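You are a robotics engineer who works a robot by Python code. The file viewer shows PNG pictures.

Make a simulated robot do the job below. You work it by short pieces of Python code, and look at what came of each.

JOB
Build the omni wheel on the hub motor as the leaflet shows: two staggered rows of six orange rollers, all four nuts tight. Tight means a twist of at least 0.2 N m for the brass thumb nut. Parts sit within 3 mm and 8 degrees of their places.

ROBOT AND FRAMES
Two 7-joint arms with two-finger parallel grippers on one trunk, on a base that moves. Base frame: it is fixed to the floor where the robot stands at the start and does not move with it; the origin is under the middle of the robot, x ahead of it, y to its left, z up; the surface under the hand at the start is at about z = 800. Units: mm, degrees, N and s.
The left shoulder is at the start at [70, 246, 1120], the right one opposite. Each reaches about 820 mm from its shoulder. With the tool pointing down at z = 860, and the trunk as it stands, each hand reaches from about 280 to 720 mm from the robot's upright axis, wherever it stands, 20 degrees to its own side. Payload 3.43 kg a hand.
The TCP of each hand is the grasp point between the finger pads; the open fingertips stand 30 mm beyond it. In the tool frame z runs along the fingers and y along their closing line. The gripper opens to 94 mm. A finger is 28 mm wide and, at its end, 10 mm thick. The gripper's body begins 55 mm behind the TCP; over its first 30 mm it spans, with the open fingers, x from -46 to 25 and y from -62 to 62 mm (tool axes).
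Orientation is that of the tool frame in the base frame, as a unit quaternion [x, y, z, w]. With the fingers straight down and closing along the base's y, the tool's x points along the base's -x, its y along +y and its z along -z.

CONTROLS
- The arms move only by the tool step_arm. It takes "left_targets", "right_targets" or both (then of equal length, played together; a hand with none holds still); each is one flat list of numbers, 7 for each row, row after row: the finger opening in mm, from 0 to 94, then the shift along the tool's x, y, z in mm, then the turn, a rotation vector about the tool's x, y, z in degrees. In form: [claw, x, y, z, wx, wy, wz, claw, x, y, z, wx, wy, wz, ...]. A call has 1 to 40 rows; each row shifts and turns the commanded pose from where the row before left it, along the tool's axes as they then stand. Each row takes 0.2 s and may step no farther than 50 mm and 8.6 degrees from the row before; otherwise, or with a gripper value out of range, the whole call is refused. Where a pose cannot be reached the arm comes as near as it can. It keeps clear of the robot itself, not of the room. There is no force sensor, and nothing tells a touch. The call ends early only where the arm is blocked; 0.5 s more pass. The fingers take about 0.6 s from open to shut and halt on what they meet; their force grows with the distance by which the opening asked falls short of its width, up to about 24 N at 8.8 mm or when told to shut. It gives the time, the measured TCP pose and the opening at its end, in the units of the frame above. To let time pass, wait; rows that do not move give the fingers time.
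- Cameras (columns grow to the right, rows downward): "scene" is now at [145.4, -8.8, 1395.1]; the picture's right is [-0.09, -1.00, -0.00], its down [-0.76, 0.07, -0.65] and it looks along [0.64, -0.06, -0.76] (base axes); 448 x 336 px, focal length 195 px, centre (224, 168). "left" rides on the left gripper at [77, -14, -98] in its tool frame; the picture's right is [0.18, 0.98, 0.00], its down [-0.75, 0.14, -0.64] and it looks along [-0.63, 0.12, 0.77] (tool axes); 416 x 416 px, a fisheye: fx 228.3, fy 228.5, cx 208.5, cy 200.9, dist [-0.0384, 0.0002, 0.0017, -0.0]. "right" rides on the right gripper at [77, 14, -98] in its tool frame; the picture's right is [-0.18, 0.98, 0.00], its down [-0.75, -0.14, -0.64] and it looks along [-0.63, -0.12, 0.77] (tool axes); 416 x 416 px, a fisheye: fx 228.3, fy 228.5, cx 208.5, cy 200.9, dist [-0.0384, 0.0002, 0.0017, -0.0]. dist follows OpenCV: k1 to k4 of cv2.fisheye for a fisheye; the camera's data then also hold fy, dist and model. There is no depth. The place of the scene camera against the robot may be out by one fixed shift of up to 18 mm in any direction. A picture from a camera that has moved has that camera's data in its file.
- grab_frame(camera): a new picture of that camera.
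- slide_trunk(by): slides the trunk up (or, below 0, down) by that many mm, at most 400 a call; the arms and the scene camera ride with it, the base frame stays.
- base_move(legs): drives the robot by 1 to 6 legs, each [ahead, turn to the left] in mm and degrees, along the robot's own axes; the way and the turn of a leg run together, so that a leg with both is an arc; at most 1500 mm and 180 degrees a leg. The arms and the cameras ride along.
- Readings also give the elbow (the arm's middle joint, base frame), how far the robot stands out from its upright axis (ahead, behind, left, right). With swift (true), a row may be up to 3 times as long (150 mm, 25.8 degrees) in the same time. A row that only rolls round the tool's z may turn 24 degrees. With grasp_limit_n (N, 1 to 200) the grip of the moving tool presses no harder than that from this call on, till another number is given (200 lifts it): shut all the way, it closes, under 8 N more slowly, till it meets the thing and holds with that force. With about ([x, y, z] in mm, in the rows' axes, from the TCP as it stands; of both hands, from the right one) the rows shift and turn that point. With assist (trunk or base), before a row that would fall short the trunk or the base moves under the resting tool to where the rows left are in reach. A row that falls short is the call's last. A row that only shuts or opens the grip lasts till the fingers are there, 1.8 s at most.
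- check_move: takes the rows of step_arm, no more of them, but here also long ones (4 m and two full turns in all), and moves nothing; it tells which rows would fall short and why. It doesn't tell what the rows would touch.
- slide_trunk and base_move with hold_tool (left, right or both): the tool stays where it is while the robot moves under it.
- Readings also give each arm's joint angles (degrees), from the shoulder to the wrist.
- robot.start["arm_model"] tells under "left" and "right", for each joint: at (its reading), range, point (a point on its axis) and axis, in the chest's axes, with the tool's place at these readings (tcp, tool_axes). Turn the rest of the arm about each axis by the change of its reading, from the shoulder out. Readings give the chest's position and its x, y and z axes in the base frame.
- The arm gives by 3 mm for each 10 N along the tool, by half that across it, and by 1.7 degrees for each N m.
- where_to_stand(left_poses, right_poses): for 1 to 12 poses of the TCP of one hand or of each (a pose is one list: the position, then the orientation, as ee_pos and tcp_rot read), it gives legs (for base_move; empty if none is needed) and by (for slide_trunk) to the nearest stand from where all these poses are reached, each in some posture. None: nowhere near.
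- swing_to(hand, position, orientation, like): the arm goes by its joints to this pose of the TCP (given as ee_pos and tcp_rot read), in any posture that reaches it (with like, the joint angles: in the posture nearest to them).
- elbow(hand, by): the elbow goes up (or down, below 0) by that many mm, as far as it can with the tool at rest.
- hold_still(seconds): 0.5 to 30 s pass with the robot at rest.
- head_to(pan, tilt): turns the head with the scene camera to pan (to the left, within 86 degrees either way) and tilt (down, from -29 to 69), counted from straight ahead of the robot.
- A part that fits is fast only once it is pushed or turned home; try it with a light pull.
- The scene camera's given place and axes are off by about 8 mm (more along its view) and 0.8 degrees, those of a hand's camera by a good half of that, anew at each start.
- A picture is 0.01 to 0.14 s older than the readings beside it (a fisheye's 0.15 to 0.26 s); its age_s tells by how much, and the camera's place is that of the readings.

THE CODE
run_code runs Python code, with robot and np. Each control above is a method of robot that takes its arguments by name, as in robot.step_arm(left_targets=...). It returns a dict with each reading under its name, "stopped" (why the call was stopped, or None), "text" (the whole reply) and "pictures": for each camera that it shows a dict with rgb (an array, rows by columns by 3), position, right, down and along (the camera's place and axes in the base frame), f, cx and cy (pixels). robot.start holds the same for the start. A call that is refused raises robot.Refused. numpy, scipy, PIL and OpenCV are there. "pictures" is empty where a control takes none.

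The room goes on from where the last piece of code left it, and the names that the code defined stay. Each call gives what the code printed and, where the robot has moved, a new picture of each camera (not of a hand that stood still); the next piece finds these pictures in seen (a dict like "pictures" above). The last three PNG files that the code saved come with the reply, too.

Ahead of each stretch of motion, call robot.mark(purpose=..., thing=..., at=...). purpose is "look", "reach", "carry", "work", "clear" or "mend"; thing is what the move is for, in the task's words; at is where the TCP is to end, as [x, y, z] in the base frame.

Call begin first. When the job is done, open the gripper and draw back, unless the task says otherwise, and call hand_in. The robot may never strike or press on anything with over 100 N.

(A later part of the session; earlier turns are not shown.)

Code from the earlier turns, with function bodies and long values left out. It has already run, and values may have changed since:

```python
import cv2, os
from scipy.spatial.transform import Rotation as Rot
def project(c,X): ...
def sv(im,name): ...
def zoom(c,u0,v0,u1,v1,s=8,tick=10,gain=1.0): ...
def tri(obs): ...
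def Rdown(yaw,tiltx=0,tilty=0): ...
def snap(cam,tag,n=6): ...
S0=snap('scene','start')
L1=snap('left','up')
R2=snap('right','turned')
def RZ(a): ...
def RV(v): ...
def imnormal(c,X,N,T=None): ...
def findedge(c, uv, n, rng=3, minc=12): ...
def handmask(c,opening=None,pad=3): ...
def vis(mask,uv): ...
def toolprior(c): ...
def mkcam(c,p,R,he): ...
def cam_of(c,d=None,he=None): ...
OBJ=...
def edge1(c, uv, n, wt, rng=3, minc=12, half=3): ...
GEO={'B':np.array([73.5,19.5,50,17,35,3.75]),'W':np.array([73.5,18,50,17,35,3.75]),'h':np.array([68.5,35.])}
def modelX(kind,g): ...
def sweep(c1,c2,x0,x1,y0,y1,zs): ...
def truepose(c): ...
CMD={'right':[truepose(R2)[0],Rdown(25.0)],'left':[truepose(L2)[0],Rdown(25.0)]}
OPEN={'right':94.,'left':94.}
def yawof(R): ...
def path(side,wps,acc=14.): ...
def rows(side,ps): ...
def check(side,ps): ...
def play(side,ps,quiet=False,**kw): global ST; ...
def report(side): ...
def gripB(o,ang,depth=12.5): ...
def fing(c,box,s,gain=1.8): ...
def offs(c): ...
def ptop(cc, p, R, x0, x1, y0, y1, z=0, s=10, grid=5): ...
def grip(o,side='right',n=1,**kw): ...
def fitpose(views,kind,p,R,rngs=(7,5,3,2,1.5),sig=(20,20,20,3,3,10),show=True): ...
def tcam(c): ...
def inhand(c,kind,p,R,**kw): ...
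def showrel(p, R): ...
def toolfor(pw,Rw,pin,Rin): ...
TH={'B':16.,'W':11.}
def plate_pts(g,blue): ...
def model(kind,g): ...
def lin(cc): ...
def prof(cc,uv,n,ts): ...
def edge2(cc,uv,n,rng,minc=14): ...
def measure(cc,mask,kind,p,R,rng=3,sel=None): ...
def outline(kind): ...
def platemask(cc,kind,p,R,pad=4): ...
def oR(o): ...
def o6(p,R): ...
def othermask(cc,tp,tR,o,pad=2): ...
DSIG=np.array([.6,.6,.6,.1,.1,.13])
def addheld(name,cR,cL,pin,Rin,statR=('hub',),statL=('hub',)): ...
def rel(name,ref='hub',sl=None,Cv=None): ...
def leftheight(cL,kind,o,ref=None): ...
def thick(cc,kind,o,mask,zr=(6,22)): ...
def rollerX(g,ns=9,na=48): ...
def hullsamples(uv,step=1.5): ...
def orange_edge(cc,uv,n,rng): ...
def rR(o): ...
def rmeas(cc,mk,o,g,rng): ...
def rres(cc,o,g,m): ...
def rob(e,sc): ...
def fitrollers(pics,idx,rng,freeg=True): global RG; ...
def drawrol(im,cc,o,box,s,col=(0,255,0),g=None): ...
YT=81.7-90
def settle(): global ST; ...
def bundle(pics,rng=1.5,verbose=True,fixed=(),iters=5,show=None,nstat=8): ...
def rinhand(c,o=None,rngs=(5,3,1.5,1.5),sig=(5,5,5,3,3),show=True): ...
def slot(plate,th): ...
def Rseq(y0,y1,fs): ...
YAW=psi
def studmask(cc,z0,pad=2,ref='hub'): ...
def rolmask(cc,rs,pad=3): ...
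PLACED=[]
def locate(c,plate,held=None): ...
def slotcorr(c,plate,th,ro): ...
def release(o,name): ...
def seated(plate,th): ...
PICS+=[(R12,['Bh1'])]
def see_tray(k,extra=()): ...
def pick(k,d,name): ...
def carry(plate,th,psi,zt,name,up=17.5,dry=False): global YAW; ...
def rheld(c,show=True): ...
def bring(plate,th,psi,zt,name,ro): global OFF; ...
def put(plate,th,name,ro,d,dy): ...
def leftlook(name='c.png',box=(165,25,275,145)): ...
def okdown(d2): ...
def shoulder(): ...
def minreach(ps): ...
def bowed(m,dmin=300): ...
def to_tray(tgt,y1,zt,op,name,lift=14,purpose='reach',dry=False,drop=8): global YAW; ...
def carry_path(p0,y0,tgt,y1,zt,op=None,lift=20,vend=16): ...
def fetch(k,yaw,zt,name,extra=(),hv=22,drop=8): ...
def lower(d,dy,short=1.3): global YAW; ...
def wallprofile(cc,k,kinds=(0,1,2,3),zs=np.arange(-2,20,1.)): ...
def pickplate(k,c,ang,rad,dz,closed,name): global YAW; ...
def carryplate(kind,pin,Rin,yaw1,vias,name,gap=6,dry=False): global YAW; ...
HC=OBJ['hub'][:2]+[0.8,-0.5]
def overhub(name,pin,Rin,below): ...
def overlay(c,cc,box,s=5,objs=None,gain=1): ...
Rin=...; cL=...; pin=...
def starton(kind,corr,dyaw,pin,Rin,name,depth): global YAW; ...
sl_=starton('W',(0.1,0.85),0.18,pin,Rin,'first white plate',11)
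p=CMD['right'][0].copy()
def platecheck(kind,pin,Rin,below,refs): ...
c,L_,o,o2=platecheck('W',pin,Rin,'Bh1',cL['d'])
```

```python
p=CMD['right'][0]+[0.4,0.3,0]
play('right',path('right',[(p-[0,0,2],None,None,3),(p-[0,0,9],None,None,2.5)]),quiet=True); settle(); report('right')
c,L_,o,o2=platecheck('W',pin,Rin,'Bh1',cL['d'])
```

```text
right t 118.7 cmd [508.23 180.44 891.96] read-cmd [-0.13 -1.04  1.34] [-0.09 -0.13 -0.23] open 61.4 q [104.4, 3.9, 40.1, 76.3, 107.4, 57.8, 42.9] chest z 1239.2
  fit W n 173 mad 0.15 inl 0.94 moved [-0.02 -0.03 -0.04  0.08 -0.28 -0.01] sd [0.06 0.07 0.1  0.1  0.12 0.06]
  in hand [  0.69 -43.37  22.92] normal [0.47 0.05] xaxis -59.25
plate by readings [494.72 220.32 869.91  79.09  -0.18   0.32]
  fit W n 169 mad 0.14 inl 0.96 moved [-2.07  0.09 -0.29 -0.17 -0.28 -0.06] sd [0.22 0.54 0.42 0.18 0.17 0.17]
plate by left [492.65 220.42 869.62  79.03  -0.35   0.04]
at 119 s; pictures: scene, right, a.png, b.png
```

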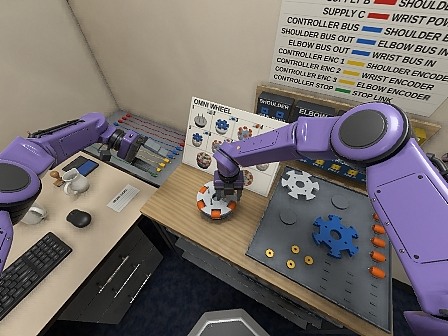

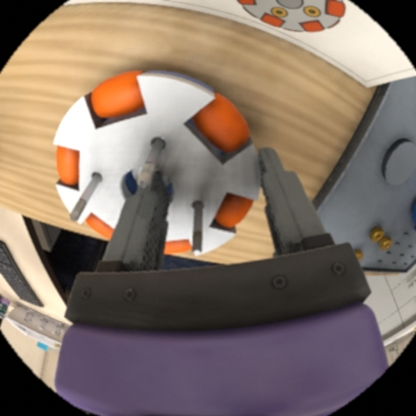

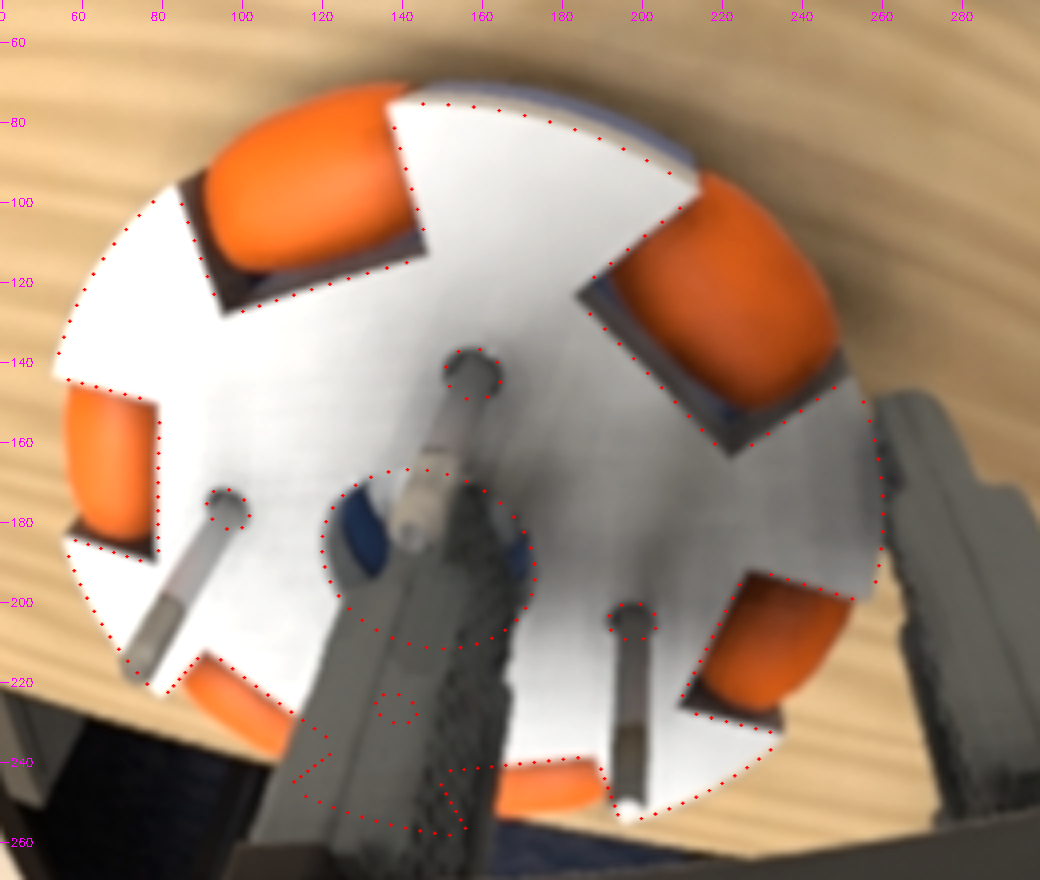

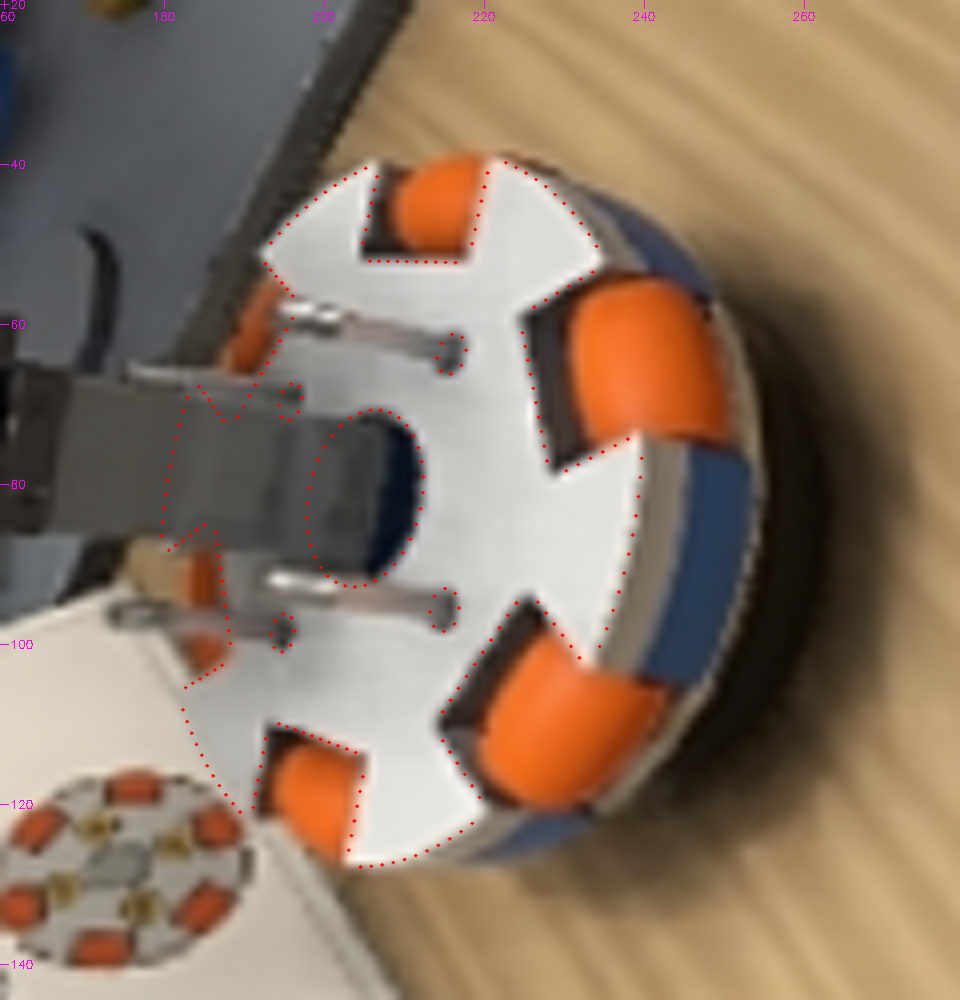

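```python
release(73,'first white plate')
OBJ['Wh1']=np.array([492.8,220.6,869.4,79.05])
o=OBJ['B2']; na=o[3]-240; psi=na-90; g=o[:3]+RZ(na)[:,0]*31+[0,0,19]; print(na,psi,g)
if to_tray(g+[0,0,34],psi,962,52,'second blue plate',lift=16):
    cB=snap('right','overB2'); cB['dsig']=DSIG*2
    for rng in (4,2,1.5): bundle([(cB,['B2','W1'])],rng,rng==1.5,fixed=('he','o','g'),iters=3)
    PICS.append((cB,['B2','W1']))
    pin,Rin=pickplate('B2',cB,na,31,19,22,'second blue plate')
    L16=snap('left','W1placed'); L16['xmask']=studmask(cam_of(L16),869); PICS.append((L16,['Wh1']))
    sv(overlay(L16,cam_of(L16,cL['d']),(160,20,280,145),8,{'W':OBJ['Wh1']}),'b.png')
```

```text
-90.39670578758304 -180.39670578758304 [ 512.83 -235.24  850.56]
right t 123.4 cmd [ 512.83 -235.24  884.56] read-cmd [-0.53 -1.56  0.74] [-0.23 -0.11  0.17] open 52.2 q [144.7, 55.4, -12.3, 115.9, 91.1, 38.3, 43.1] chest z 1239.8
right overB2 [-0.46  0.82  0.18 -0.03 -0.08 -0.12] +- [0.17 0.16 0.22 0.15 0.11 0.11]
[('roverB2', 'B2', 153, 0.16), ('roverB2', 'W1', 15, 0.09)]
to go [  1.35   0.32 -34.19]
right t 125.4 cmd [ 513.98 -234.96  850.37] read-cmd [-0.78 -0.34  1.13] [-0.23 -0.11  0.17] open 37.5 q [134.2, 56.8, -6.3, 111.9, 87.8, 35.4, 47.0] chest z 1239.8
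  fit B n 120 mad 0.13 inl 0.95 moved [ 0.55 -0.23 -0.46  0.14 -0.08  0.3 ] sd [0.07 0.07 0.12 0.12 0.14 0.08]
  in hand [  0.48 -31.3   18.43] normal [0.33 0.33] xaxis -149.67
at 126 s; pictures: scene, right, a.png, b.png
```

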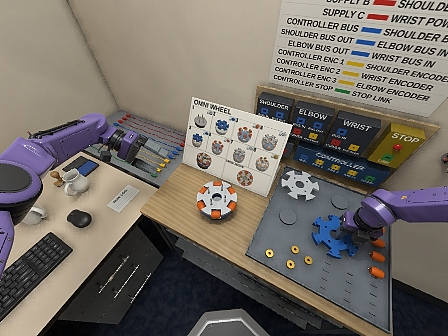

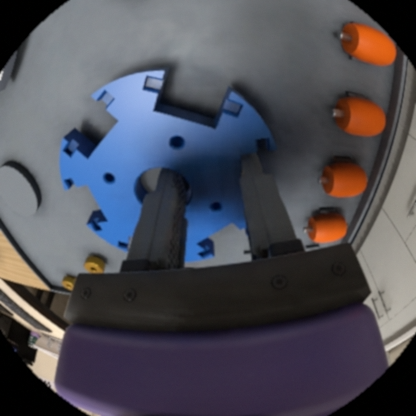

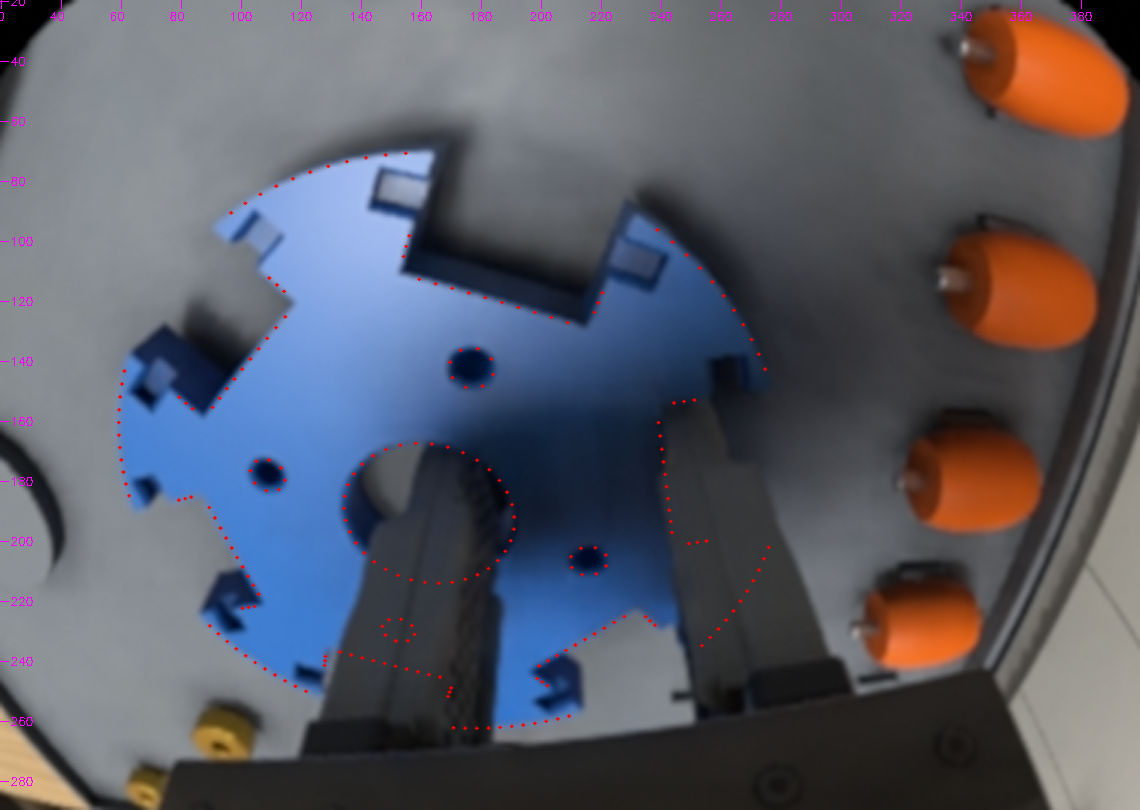

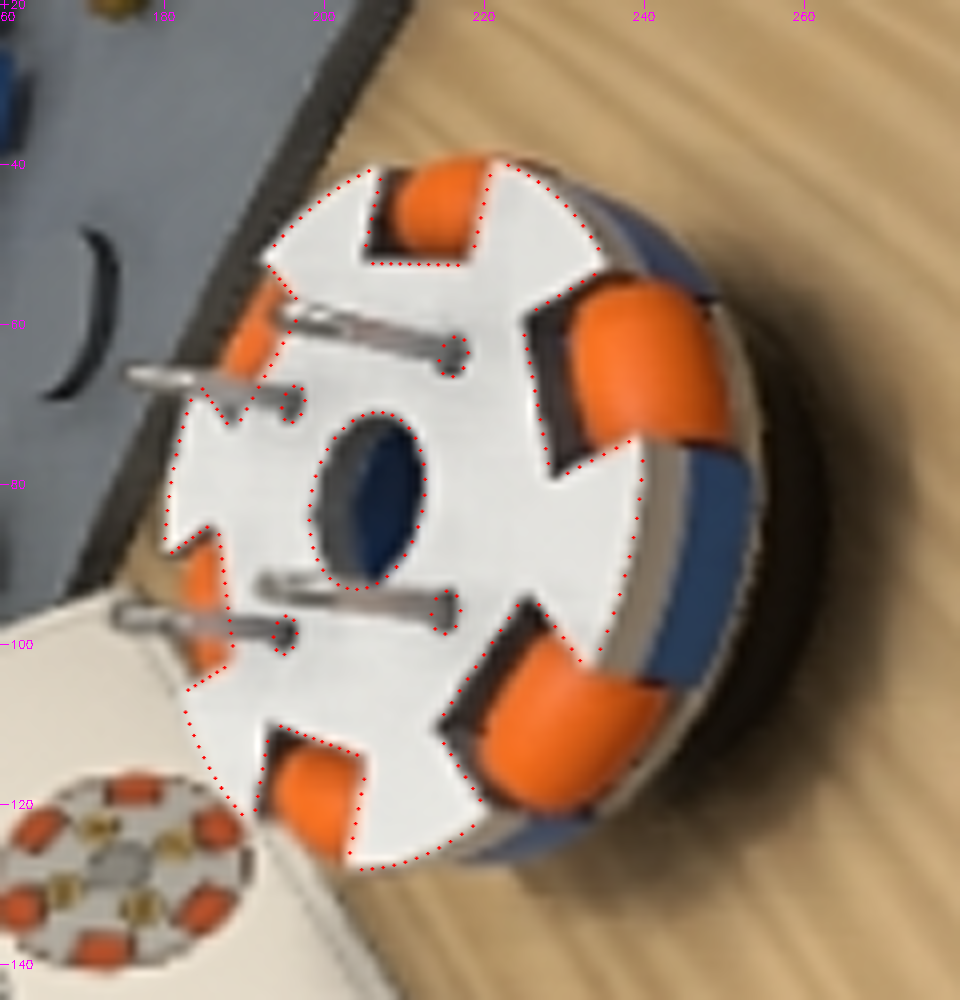

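```python
ROW1=list(PLACED); PLACED.clear()
HC=OBJ['hub'][:2]+[0.9,0.2]
if carryplate('B',pin,Rin,169.1,[(505,-100,915,.35)],'second blue plate'):
    pin,Rin,d,cR,cL=overhub('Bov2',pin,Rin,'Wh1')
```

```text
(17, 'every row is in reach') turn 19.826354538172495 [[515.0, -204.0, 840.0], [515.0, -202.0, 852.0], [513.0, -189.0, 862.0], [511.0, -163.0, 878.0], [508.0, -130.0, 896.0], [505.0, -94.0, 910.0], [504.0, -57.0, 920.0], [502.0, -19.0, 924.0], [501.0, 19.0, 929.0], [499.0, 57.0, 933.0], [498.0, 95.0, 938.0], [497.0, 133.0, 942.0], [495.0, 171.0, 947.0], [494.0, 202.0, 950.0], [494.0, 220.0, 948.0], [494.0, 221.0, 938.0], [494.0, 221.0, 932.0]]
right t 130.3 cmd [503.51 191.28 950.75] read-cmd [ 0.29 -0.48 -0.15] [-0.36  0.05 -0.32] open 37.3 q [110.4, 5.0, 43.6, 78.9, 107.5, 64.3, 42.0] chest z 1239.6
  fit B n 118 mad 0.13 inl 0.96 moved [ 0.04  0.07  0.01 -0.05  0.07 -0.09] sd [0.07 0.07 0.13 0.13 0.14 0.08]
  in hand [  0.52 -31.23  18.45] normal [0.26 0.28] xaxis -149.76
right Bov2 [-1.73 -0.54  0.21 -0.02  0.   -0.04] +- [0.25 0.25 0.32 0.09 0.09 0.17]
('o', 'Bov2') [492.35 220.2  932.17 168.85  -0.11   0.24] +- [0.23 0.27 0.26 0.19 0.13 0.15]
left Bov2 [-0.33 -0.61  0.51 -0.09  0.04 -0.03] +- [0.39 0.4  0.43 0.08 0.08 0.1 ]
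[('rBov2', 'Bov2', 118, 0.12), ('rBov2', 'Wh1', 12, 0.15), ('lBov2', 'Bov2', 151, 0.16), ('lBov2', 'Wh1', 86, 0.19)]
Bov2 - hub [-0.31 -0.55 90.15 -0.28] tilt [-0.11  0.24] sd 
Bov2 - Wh1 [-0.45 -0.4  62.77 -0.2 ] tilt [-0.11  0.24] sd 
true-cmd (array([-1.46, -0.66, -0.01]), array([-0.28, -0.  , -0.32]))
at 130 s; pictures: scene, right, a.png, b.png
```

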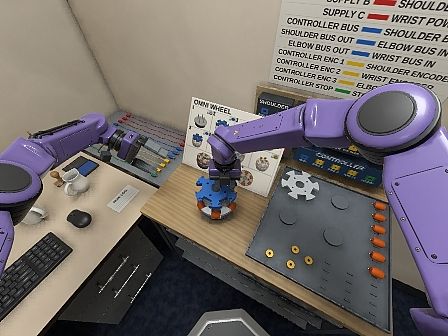

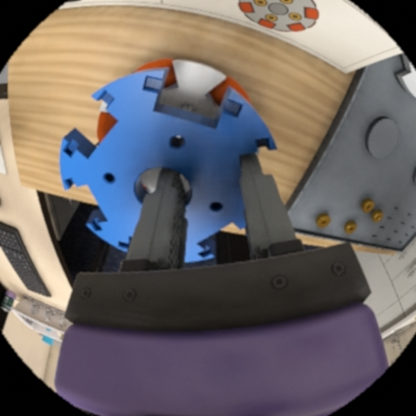

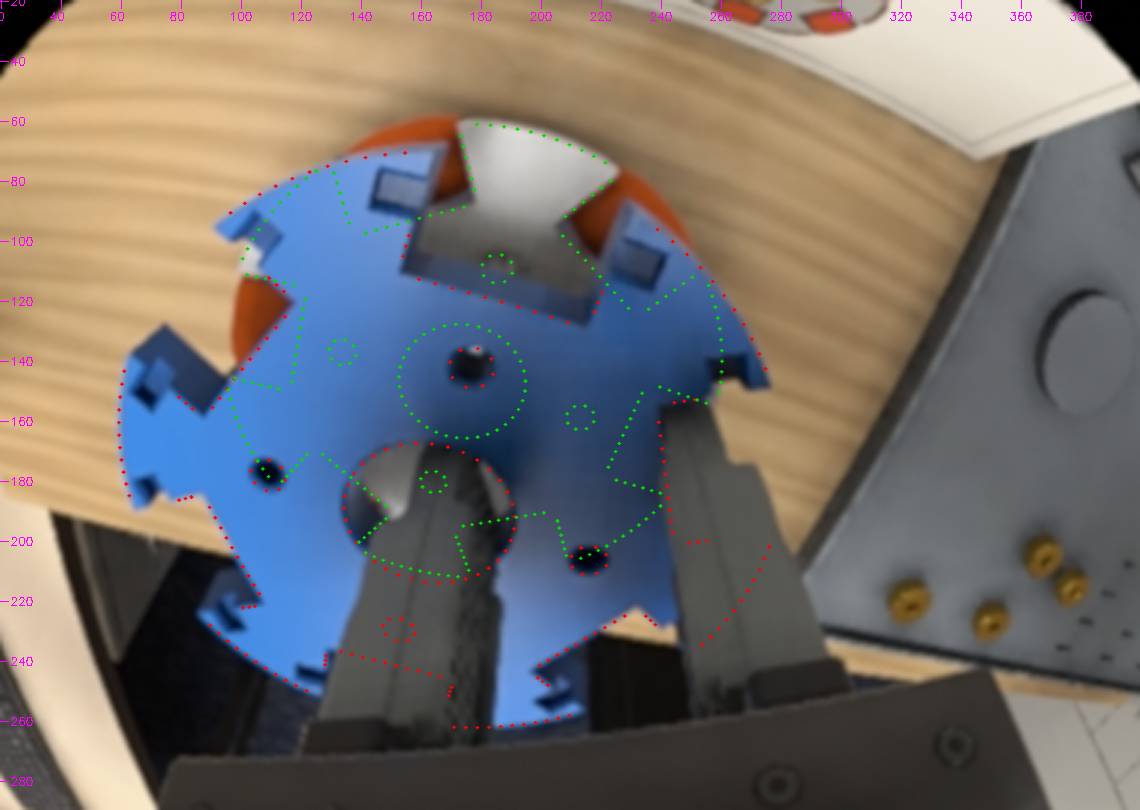

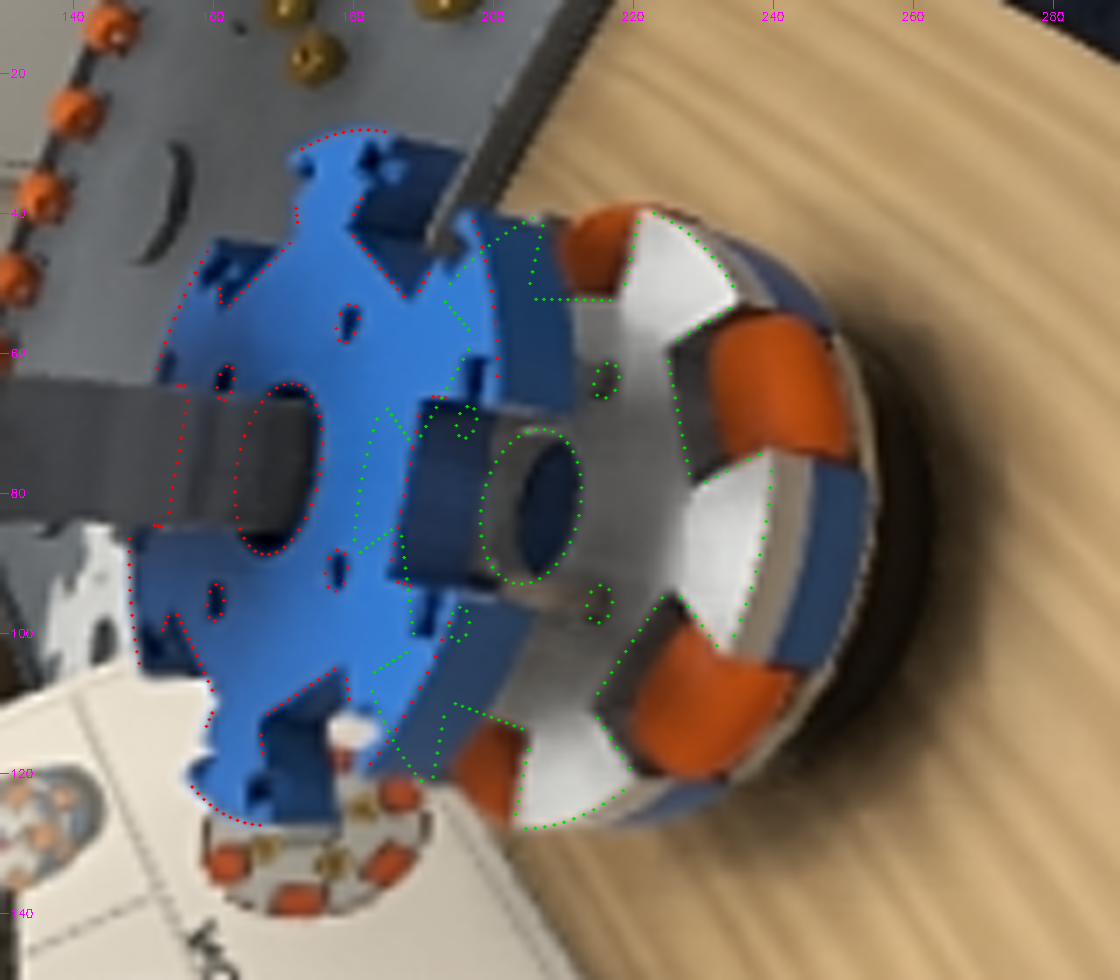

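```python
sl_=starton('B',(0.4,0.45),0.2,pin,Rin,'second blue plate',11); print(sl_)
o=OBJ['Bov2'].copy(); o[:3]+=[.4,.45,-11]; L_=snap('left','in'); o=leftheight(L_,'B',o,cL['d']); print(o)
if sl_[0]<0.4 and sl_[1]<0.5 and o[2]<OBJ['Bov2'][2]-9.7:
    p=CMD['right'][0].copy(); dz=OBJ['Bov2'][2]-11-885.9
    robot.mark(purpose='carry',thing='second blue plate',at=np.round(p-[0,0,dz],1).tolist())
    play('right',path('right',[(p-[0,0,dz-7],None,None,9),(p-[0,0,dz],None,None,3)]),quiet=True); settle(); report('right')
    c,L_,o,o2=platecheck('B',pin,Rin,'Wh1',cL['d'])
```

```text
right t 132.4 cmd [504.02 191.76 939.75] read-cmd [-0.92 -0.86  0.25] [0.09 0.13 0.07] open 37.3 q [110.2, 4.0, 42.0, 78.4, 109.7, 62.2, 41.2] chest z 1236.0
  fit B n 119 mad 0.16 inl 0.93 moved [-0.01 -0.   -0.01  0.01 -0.01 -0.01] sd [0.07 0.07 0.13 0.13 0.14 0.08]
  in hand [  0.51 -31.23  18.44] normal [0.26 0.29] xaxis -149.77
(np.float64(0.009701706721150304), np.float64(0.018582483121067882))
  fit B n 144 mad 0.19 inl 0.94 moved [-0.18 -0.05  0.36  0.39  0.14  0.47] sd [0.23 0.53 0.32 0.15 0.15 0.34]
[492.57 220.61 921.53 169.33   0.28   0.38]
right t 134.5 cmd [504.02 191.76 904.48] read-cmd [0.28 0.34 0.92] [0.09 0.13 0.07] open 37.3 q [105.5, 2.8, 41.0, 75.5, 108.5, 59.6, 42.3] chest z 1236.0
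  fit B n 113 mad 0.20 inl 0.88 moved [ 0.02 -0.02 -0.03 -0.03  0.   -0.03] sd [0.07 0.08 0.14 0.13 0.14 0.09]
  in hand [  0.54 -31.24  18.42] normal [0.25 0.24] xaxis -149.79
plate by readings [494.29 220.68 886.77 169.43   0.25   0.49]
  fit B n 148 mad 0.19 inl 0.96 moved [-1.69 -0.48 -0.54 -0.23 -0.15 -0.2 ] sd [0.21 0.52 0.38 0.17 0.17 0.33]
plate by left [492.6  220.2  886.23 169.23   0.02   0.35]
at 135 s; pictures: scene, right, a.png, b.png
```

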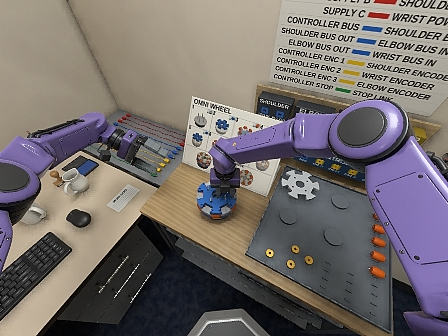

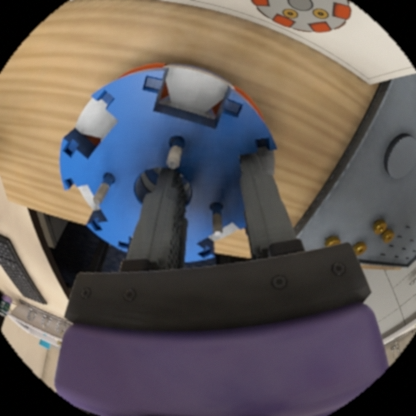

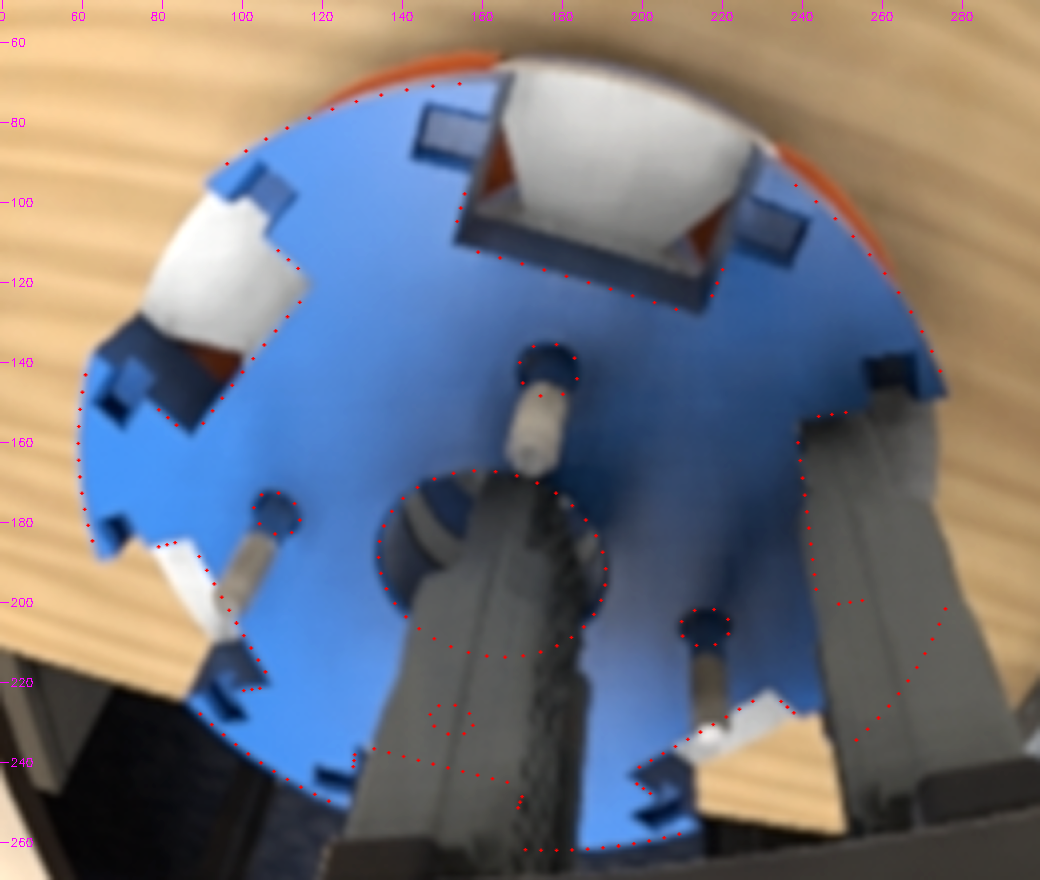

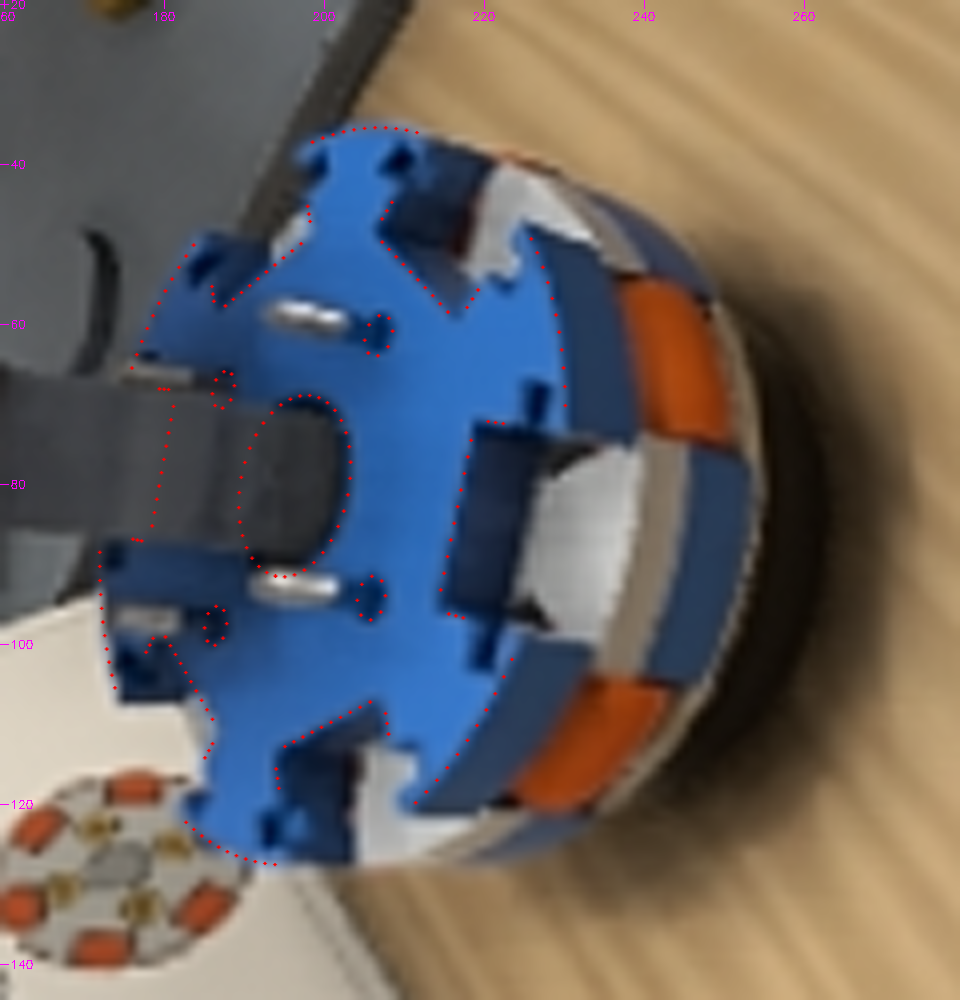

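```python
sv(zoom(S0,200,50,330,145,8),'a.png'); sv(zoom(R2,40,190,200,300,7),'b.png'); sv(zoom(L1,0,120,130,210,8),'c.png')
```

```text
at 135 s; pictures: a.png, b.png, c.png
```

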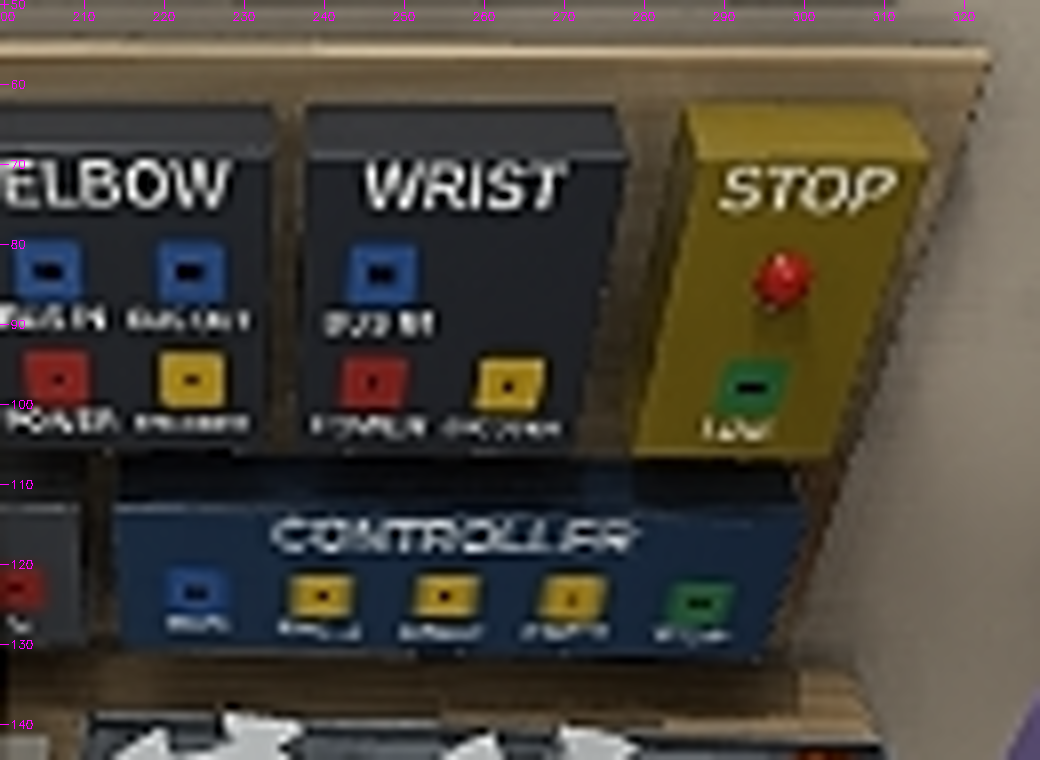

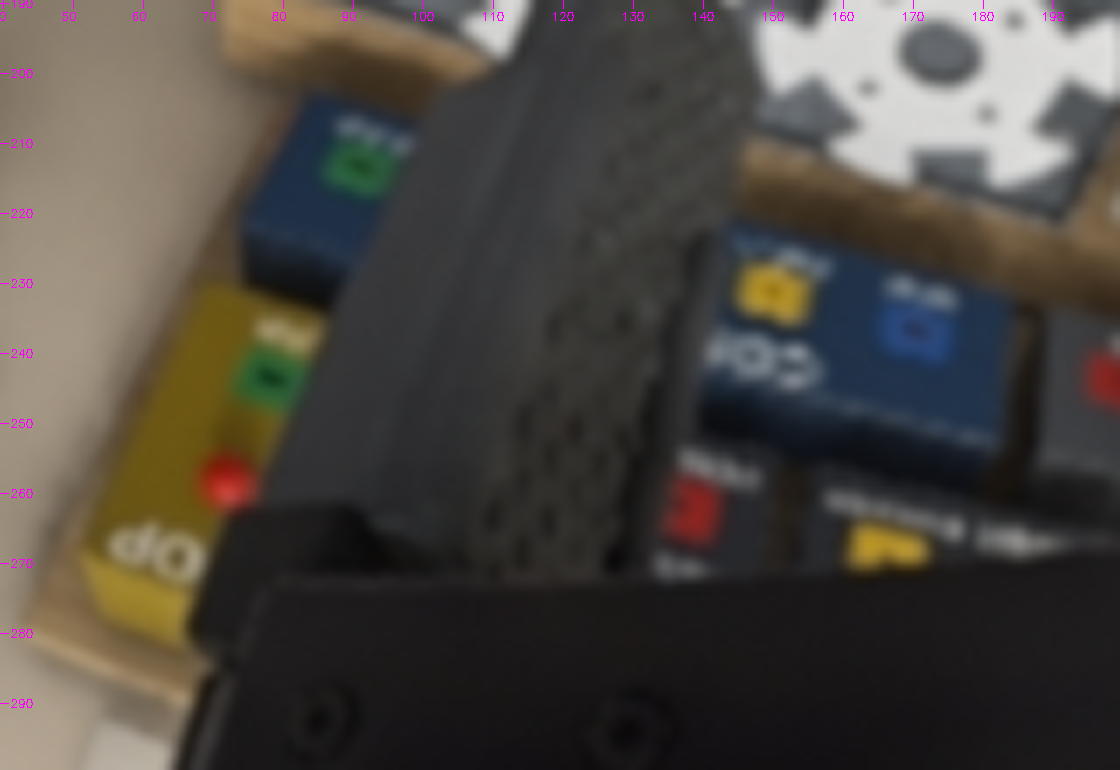

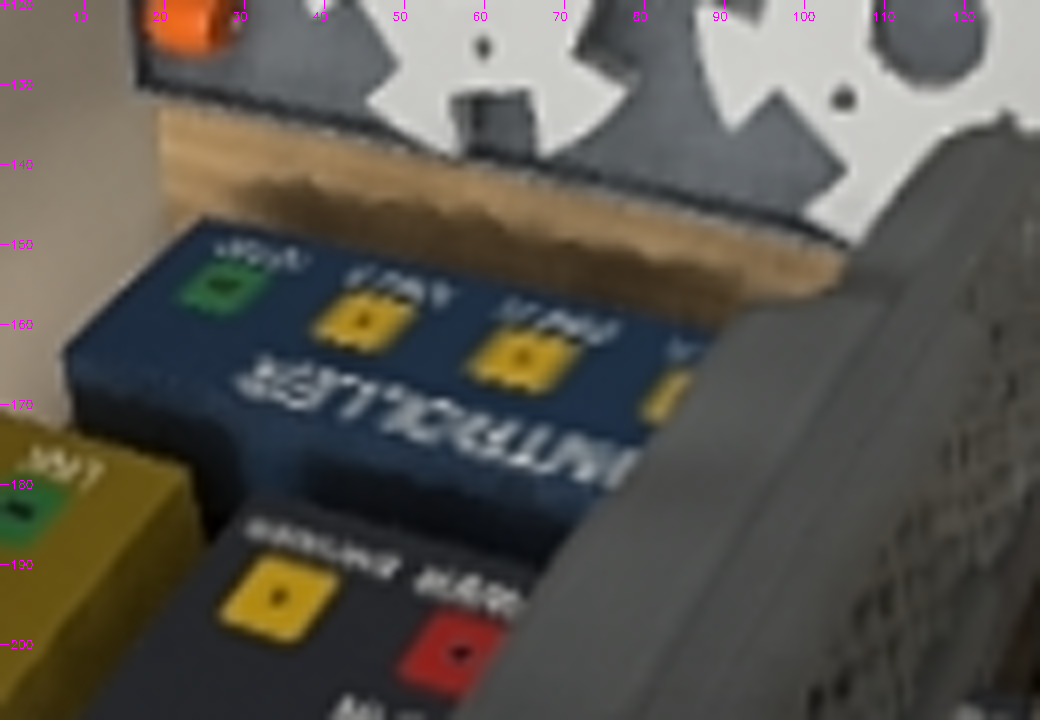

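```python
cr,cl=cam_of(R2),cam_of(L1)
print('ctrl stop',tri([(cr,(91,213.2)),(cl,(27.2,155.2))]))
print('link',tri([(cr,(78.2,243.4)),(cl,(1.7,183.2))]))
print('power wrist',tri([(cr,(138.5,262.7)),(S0,(226.3,96.8))]), tri([(cl,(57,201)),(S0,(246,97.2))]))
print('button',tri([(cr,(72,258.5)),(S0,(297.3,84.3))]),tri([(cr,(78.2,243.4)),(S0,(293.4,97.8))]))
print('bus',tri([(cr,(170.3,236.3)),(S0,(224,123.5))]))
```

```text
ctrl stop (array([ 757.05, -305.07,  888.3 ]), [array([-0.1,  0.1]), array([ 0.1, -0.1])])
link (array([ 757.69, -301.02, 1003.54]), [array([-0.1,  0.2]), array([ 0.1, -0.2])])
power wrist (array([ 312.2 ,  -51.71, 1303.45]), [array([132.,  -0.]), array([27.8, -5.5])]) (array([ 781.46, -141.22, 1013.59]), [array([-3.5,  4.1]), array([-1.4,  2.8])])
button (array([ 342.47, -104.94, 1292.53]), [array([-2.8, -1. ]), array([-1.1,  0. ])]) (array([ 449.28, -156.78, 1212.74]), [array([-1.9, -0.8]), array([-1.2, -0.1])])
bus (array([686.7 , -59.92, 981.01]), [array([0.6, 1.9]), array([0.7, 1.2])])
at 135 s; pictures: none, as the robot has not moved
```

```python
release(48,'second blue plate')
OBJ['Bh2']=np.array([492.7,220.5,885.7,169.2]); OFF=np.array([-0.9,0.4,0.])
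ro=fetch('r6',YT-180,960,'orange roller 7')
if ro is not None:
    L17=snap('left','B2placed'); L17['xmask']=studmask(cam_of(L17),885); PICS.append((L17,['Bh2']))
    cl=cam_of(L17,cL['d']); a,b=fitpose([(cl,handmask(L17)|L17['xmask'])],'B',OBJ['Bh2'][:3],oR(OBJ['Bh2']),rngs=(2,1.5),sig=(1,.5,1,1,1,1)); print(o6(a,b))
    sv(overlay(L17,cl,(160,20,280,145),8,{'B':OBJ['Bh2']}),'c.png')
    res=bring('Bh2',169,-191,975,'orange roller 7',ro)
```

```text
right t 139.6 cmd [ 438.28 -327.83  874.16] read-cmd [-0.78 -0.47 -0.26] [-0.11  0.12 -0.08] open 42.6 q [156.0, 50.2, -41.4, 123.9, 98.0, 17.9, 45.5] chest z 1237.3
right overr6 [-0.73 -0.38  0.52 -0.01  0.   -0.  ] +- [0.15 0.17 0.32 0.1  0.1  0.1 ]
[('roverr6', 'r6', 99, 0.42), ('roverr6', 'r7', 111, 0.39), ('roverr6', 'r8', 74, 0.4)]
  roller in hand [ 1.8  -0.93 54.52 89.09 -0.29] n 149 mad 0.34 sd [0.21 0.15 0.35 0.79 0.87]
  to go [  1.79   0.57 -21.52] true-cmd [-1.34 -0.77 -0.08]
right t 141.6 cmd [ 439.53 -327.43  852.94] read-cmd [-2.33 -0.57  0.66] [-0.11  0.12 -0.08] open 30.9 q [148.9, 51.8, -37.2, 121.2, 94.0, 15.1, 51.7] chest z 1239.2
  roller in hand [ 0.88 -0.   32.79 89.91 -0.12 -0.32] n 73 mad 0.18
  fit B n 154 mad 0.19 inl 0.94 moved [-0.21 -0.1   0.5   0.06  0.02 -0.08] sd [0.18 0.37 0.28 0.16 0.19 0.34]
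[492.49 220.4  886.2  169.12   0.06   0.02]
right t 146.3 cmd [430.73 232.09 932.7 ] read-cmd [-1.93 -0.59 -0.4 ] [-0.1   0.12  0.13] open 30.9 q [113.6, -8.1, 39.5, 81.0, 118.6, 55.9, 80.9] chest z 1239.8
  roller in hand [ 0.48  0.04 32.78 89.56 -0.19  0.48] n 65 mad 0.35
right hov [-0.88 -0.37 -0.6   0.02  0.   -0.11] +- [0.13 0.17 0.17 0.09 0.09 0.11]
[('rhov', 'Bh2', 131, 0.22)]
  to go [  0.74   1.05 -17.2 ] radial/tangential [-0.53 -1.17] dyaw -0.06 tilt [-0.11 -0.11] true-cmd [-2.25 -0.44 -1.02]
at 146 s; pictures: scene, right, c.png, a.png
```

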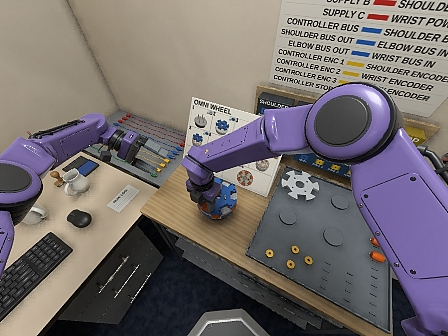

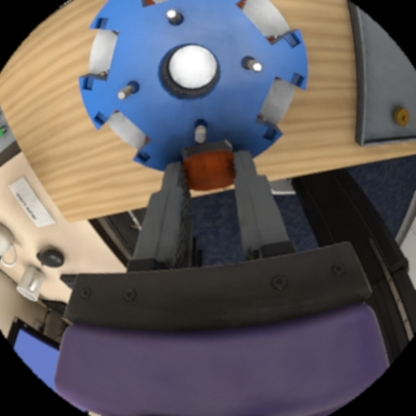

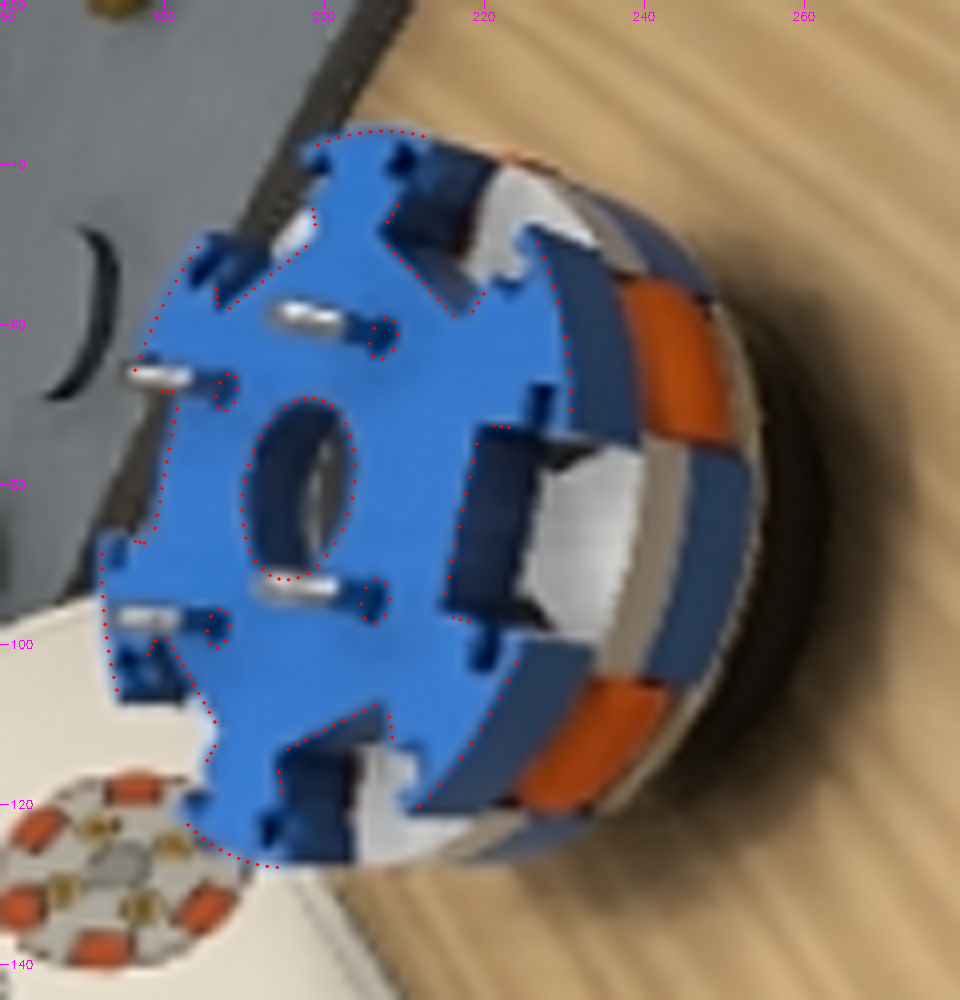

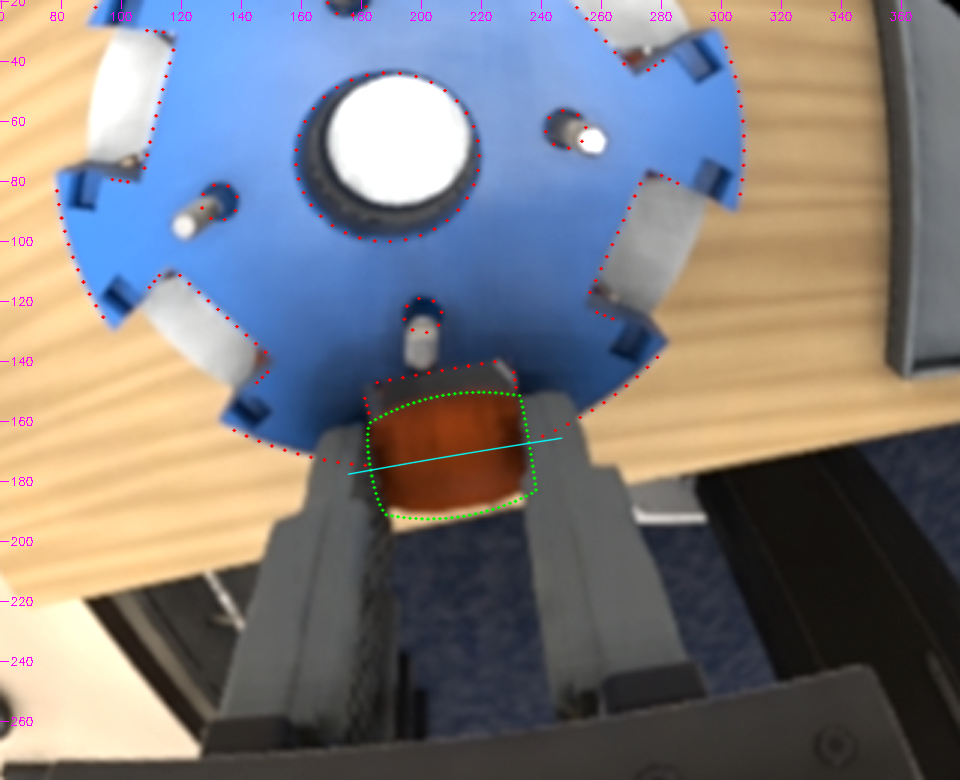

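```python
OBJ['Bh2'][2]=885.9
d2=put('Bh2',169,'orange roller 7',*res[1:]); res=None
if okdown(d2):
    release(40,'orange roller 7'); PLACED.append(seated('Bh2',169))
    ro=fetch('r7',YT-180,965,'orange roller 8')
    if ro is not None:
        leftlook(box=(155,20,275,145))
        res=bring('Bh2',-11,-191,975,'orange roller 8',ro)
```

```text
right t 148.2 cmd [431.33 232.93 917.3 ] read-cmd [-0.13 -0.23  0.8 ] [ 0.02  0.23 -0.31] open 30.9 q [111.3, -8.8, 38.7, 79.3, 118.2, 54.9, 81.6] chest z 1239.8
right down [-1.08 -0.28 -0.53  0.01 -0.01 -0.04] +- [0.11 0.16 0.16 0.09 0.09 0.11]
[('rdown', 'Bh2', 118, 0.23)]
  to go [-0.5   0.24 -2.28] radial/tangential [ 0.54 -0.14] dyaw 0.37 tilt [-0.19 -0.08] true-cmd [-1.55 -0.48 -0.34]
right t 153.4 cmd [ 489.95 -335.74  874.16] read-cmd [-1.55 -0.66  1.34] [-0.13 -0.22 -0.3 ] open 43.2 q [157.0, 56.1, -36.2, 114.1, 104.5, 28.2, 31.9] chest z 1237.8
right overr7 [-0.29 -0.4  -0.24 -0.01  0.    0.04] +- [0.15 0.17 0.33 0.1  0.1  0.1 ]
[('roverr7', 'r7', 99, 0.53), ('roverr7', 'r8', 110, 0.47), ('roverr7', 'r9', 75, 0.42)]
  roller in hand [ 1.25 -1.48 55.56 90.95 -0.21] n 148 mad 0.33 sd [0.22 0.17 0.36 0.83 0.9 ]
  to go [  1.71   1.21 -22.55] true-cmd [-1.48 -1.07  0.91]
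right t 155.3 cmd [ 491.14 -334.89  851.91] read-cmd [-1.14 -0.81  0.79] [-0.13 -0.22 -0.3 ] open 30.5 q [150.9, 58.9, -32.0, 111.4, 101.1, 26.8, 35.4] chest z 1237.8
  roller in hand [ 0.28 -0.03 32.78 89.71 -0.32 -0.06] n 73 mad 0.21
right t 159.9 cmd [556.47 208.11 932.9 ] read-cmd [-1.37 -0.71 -0.4 ] [ 0.11 -0.01 -0.11] open 30.5 q [105.3, -3.4, 34.5, 60.0, 122.2, 65.2, 57.0] chest z 1239.8
  roller in hand [ 0.68  0.02 32.79 89.71 -0.14 -0.08] n 84 mad 0.19
right hov [-0.56 -0.04  0.62  0.01  0.    0.  ] +- [0.41 0.34 0.45 0.1  0.1  0.26]
[('rhov', 'Bh2', 33, 0.18)]
  to go [  0.88   1.34 -18.36] radial/tangential [0.61 1.48] dyaw 0.17 tilt [-0.01  0.14] true-cmd [-2.24 -0.94  0.15]
at 160 s; pictures: scene, right, b.png, c.png, a.png
```

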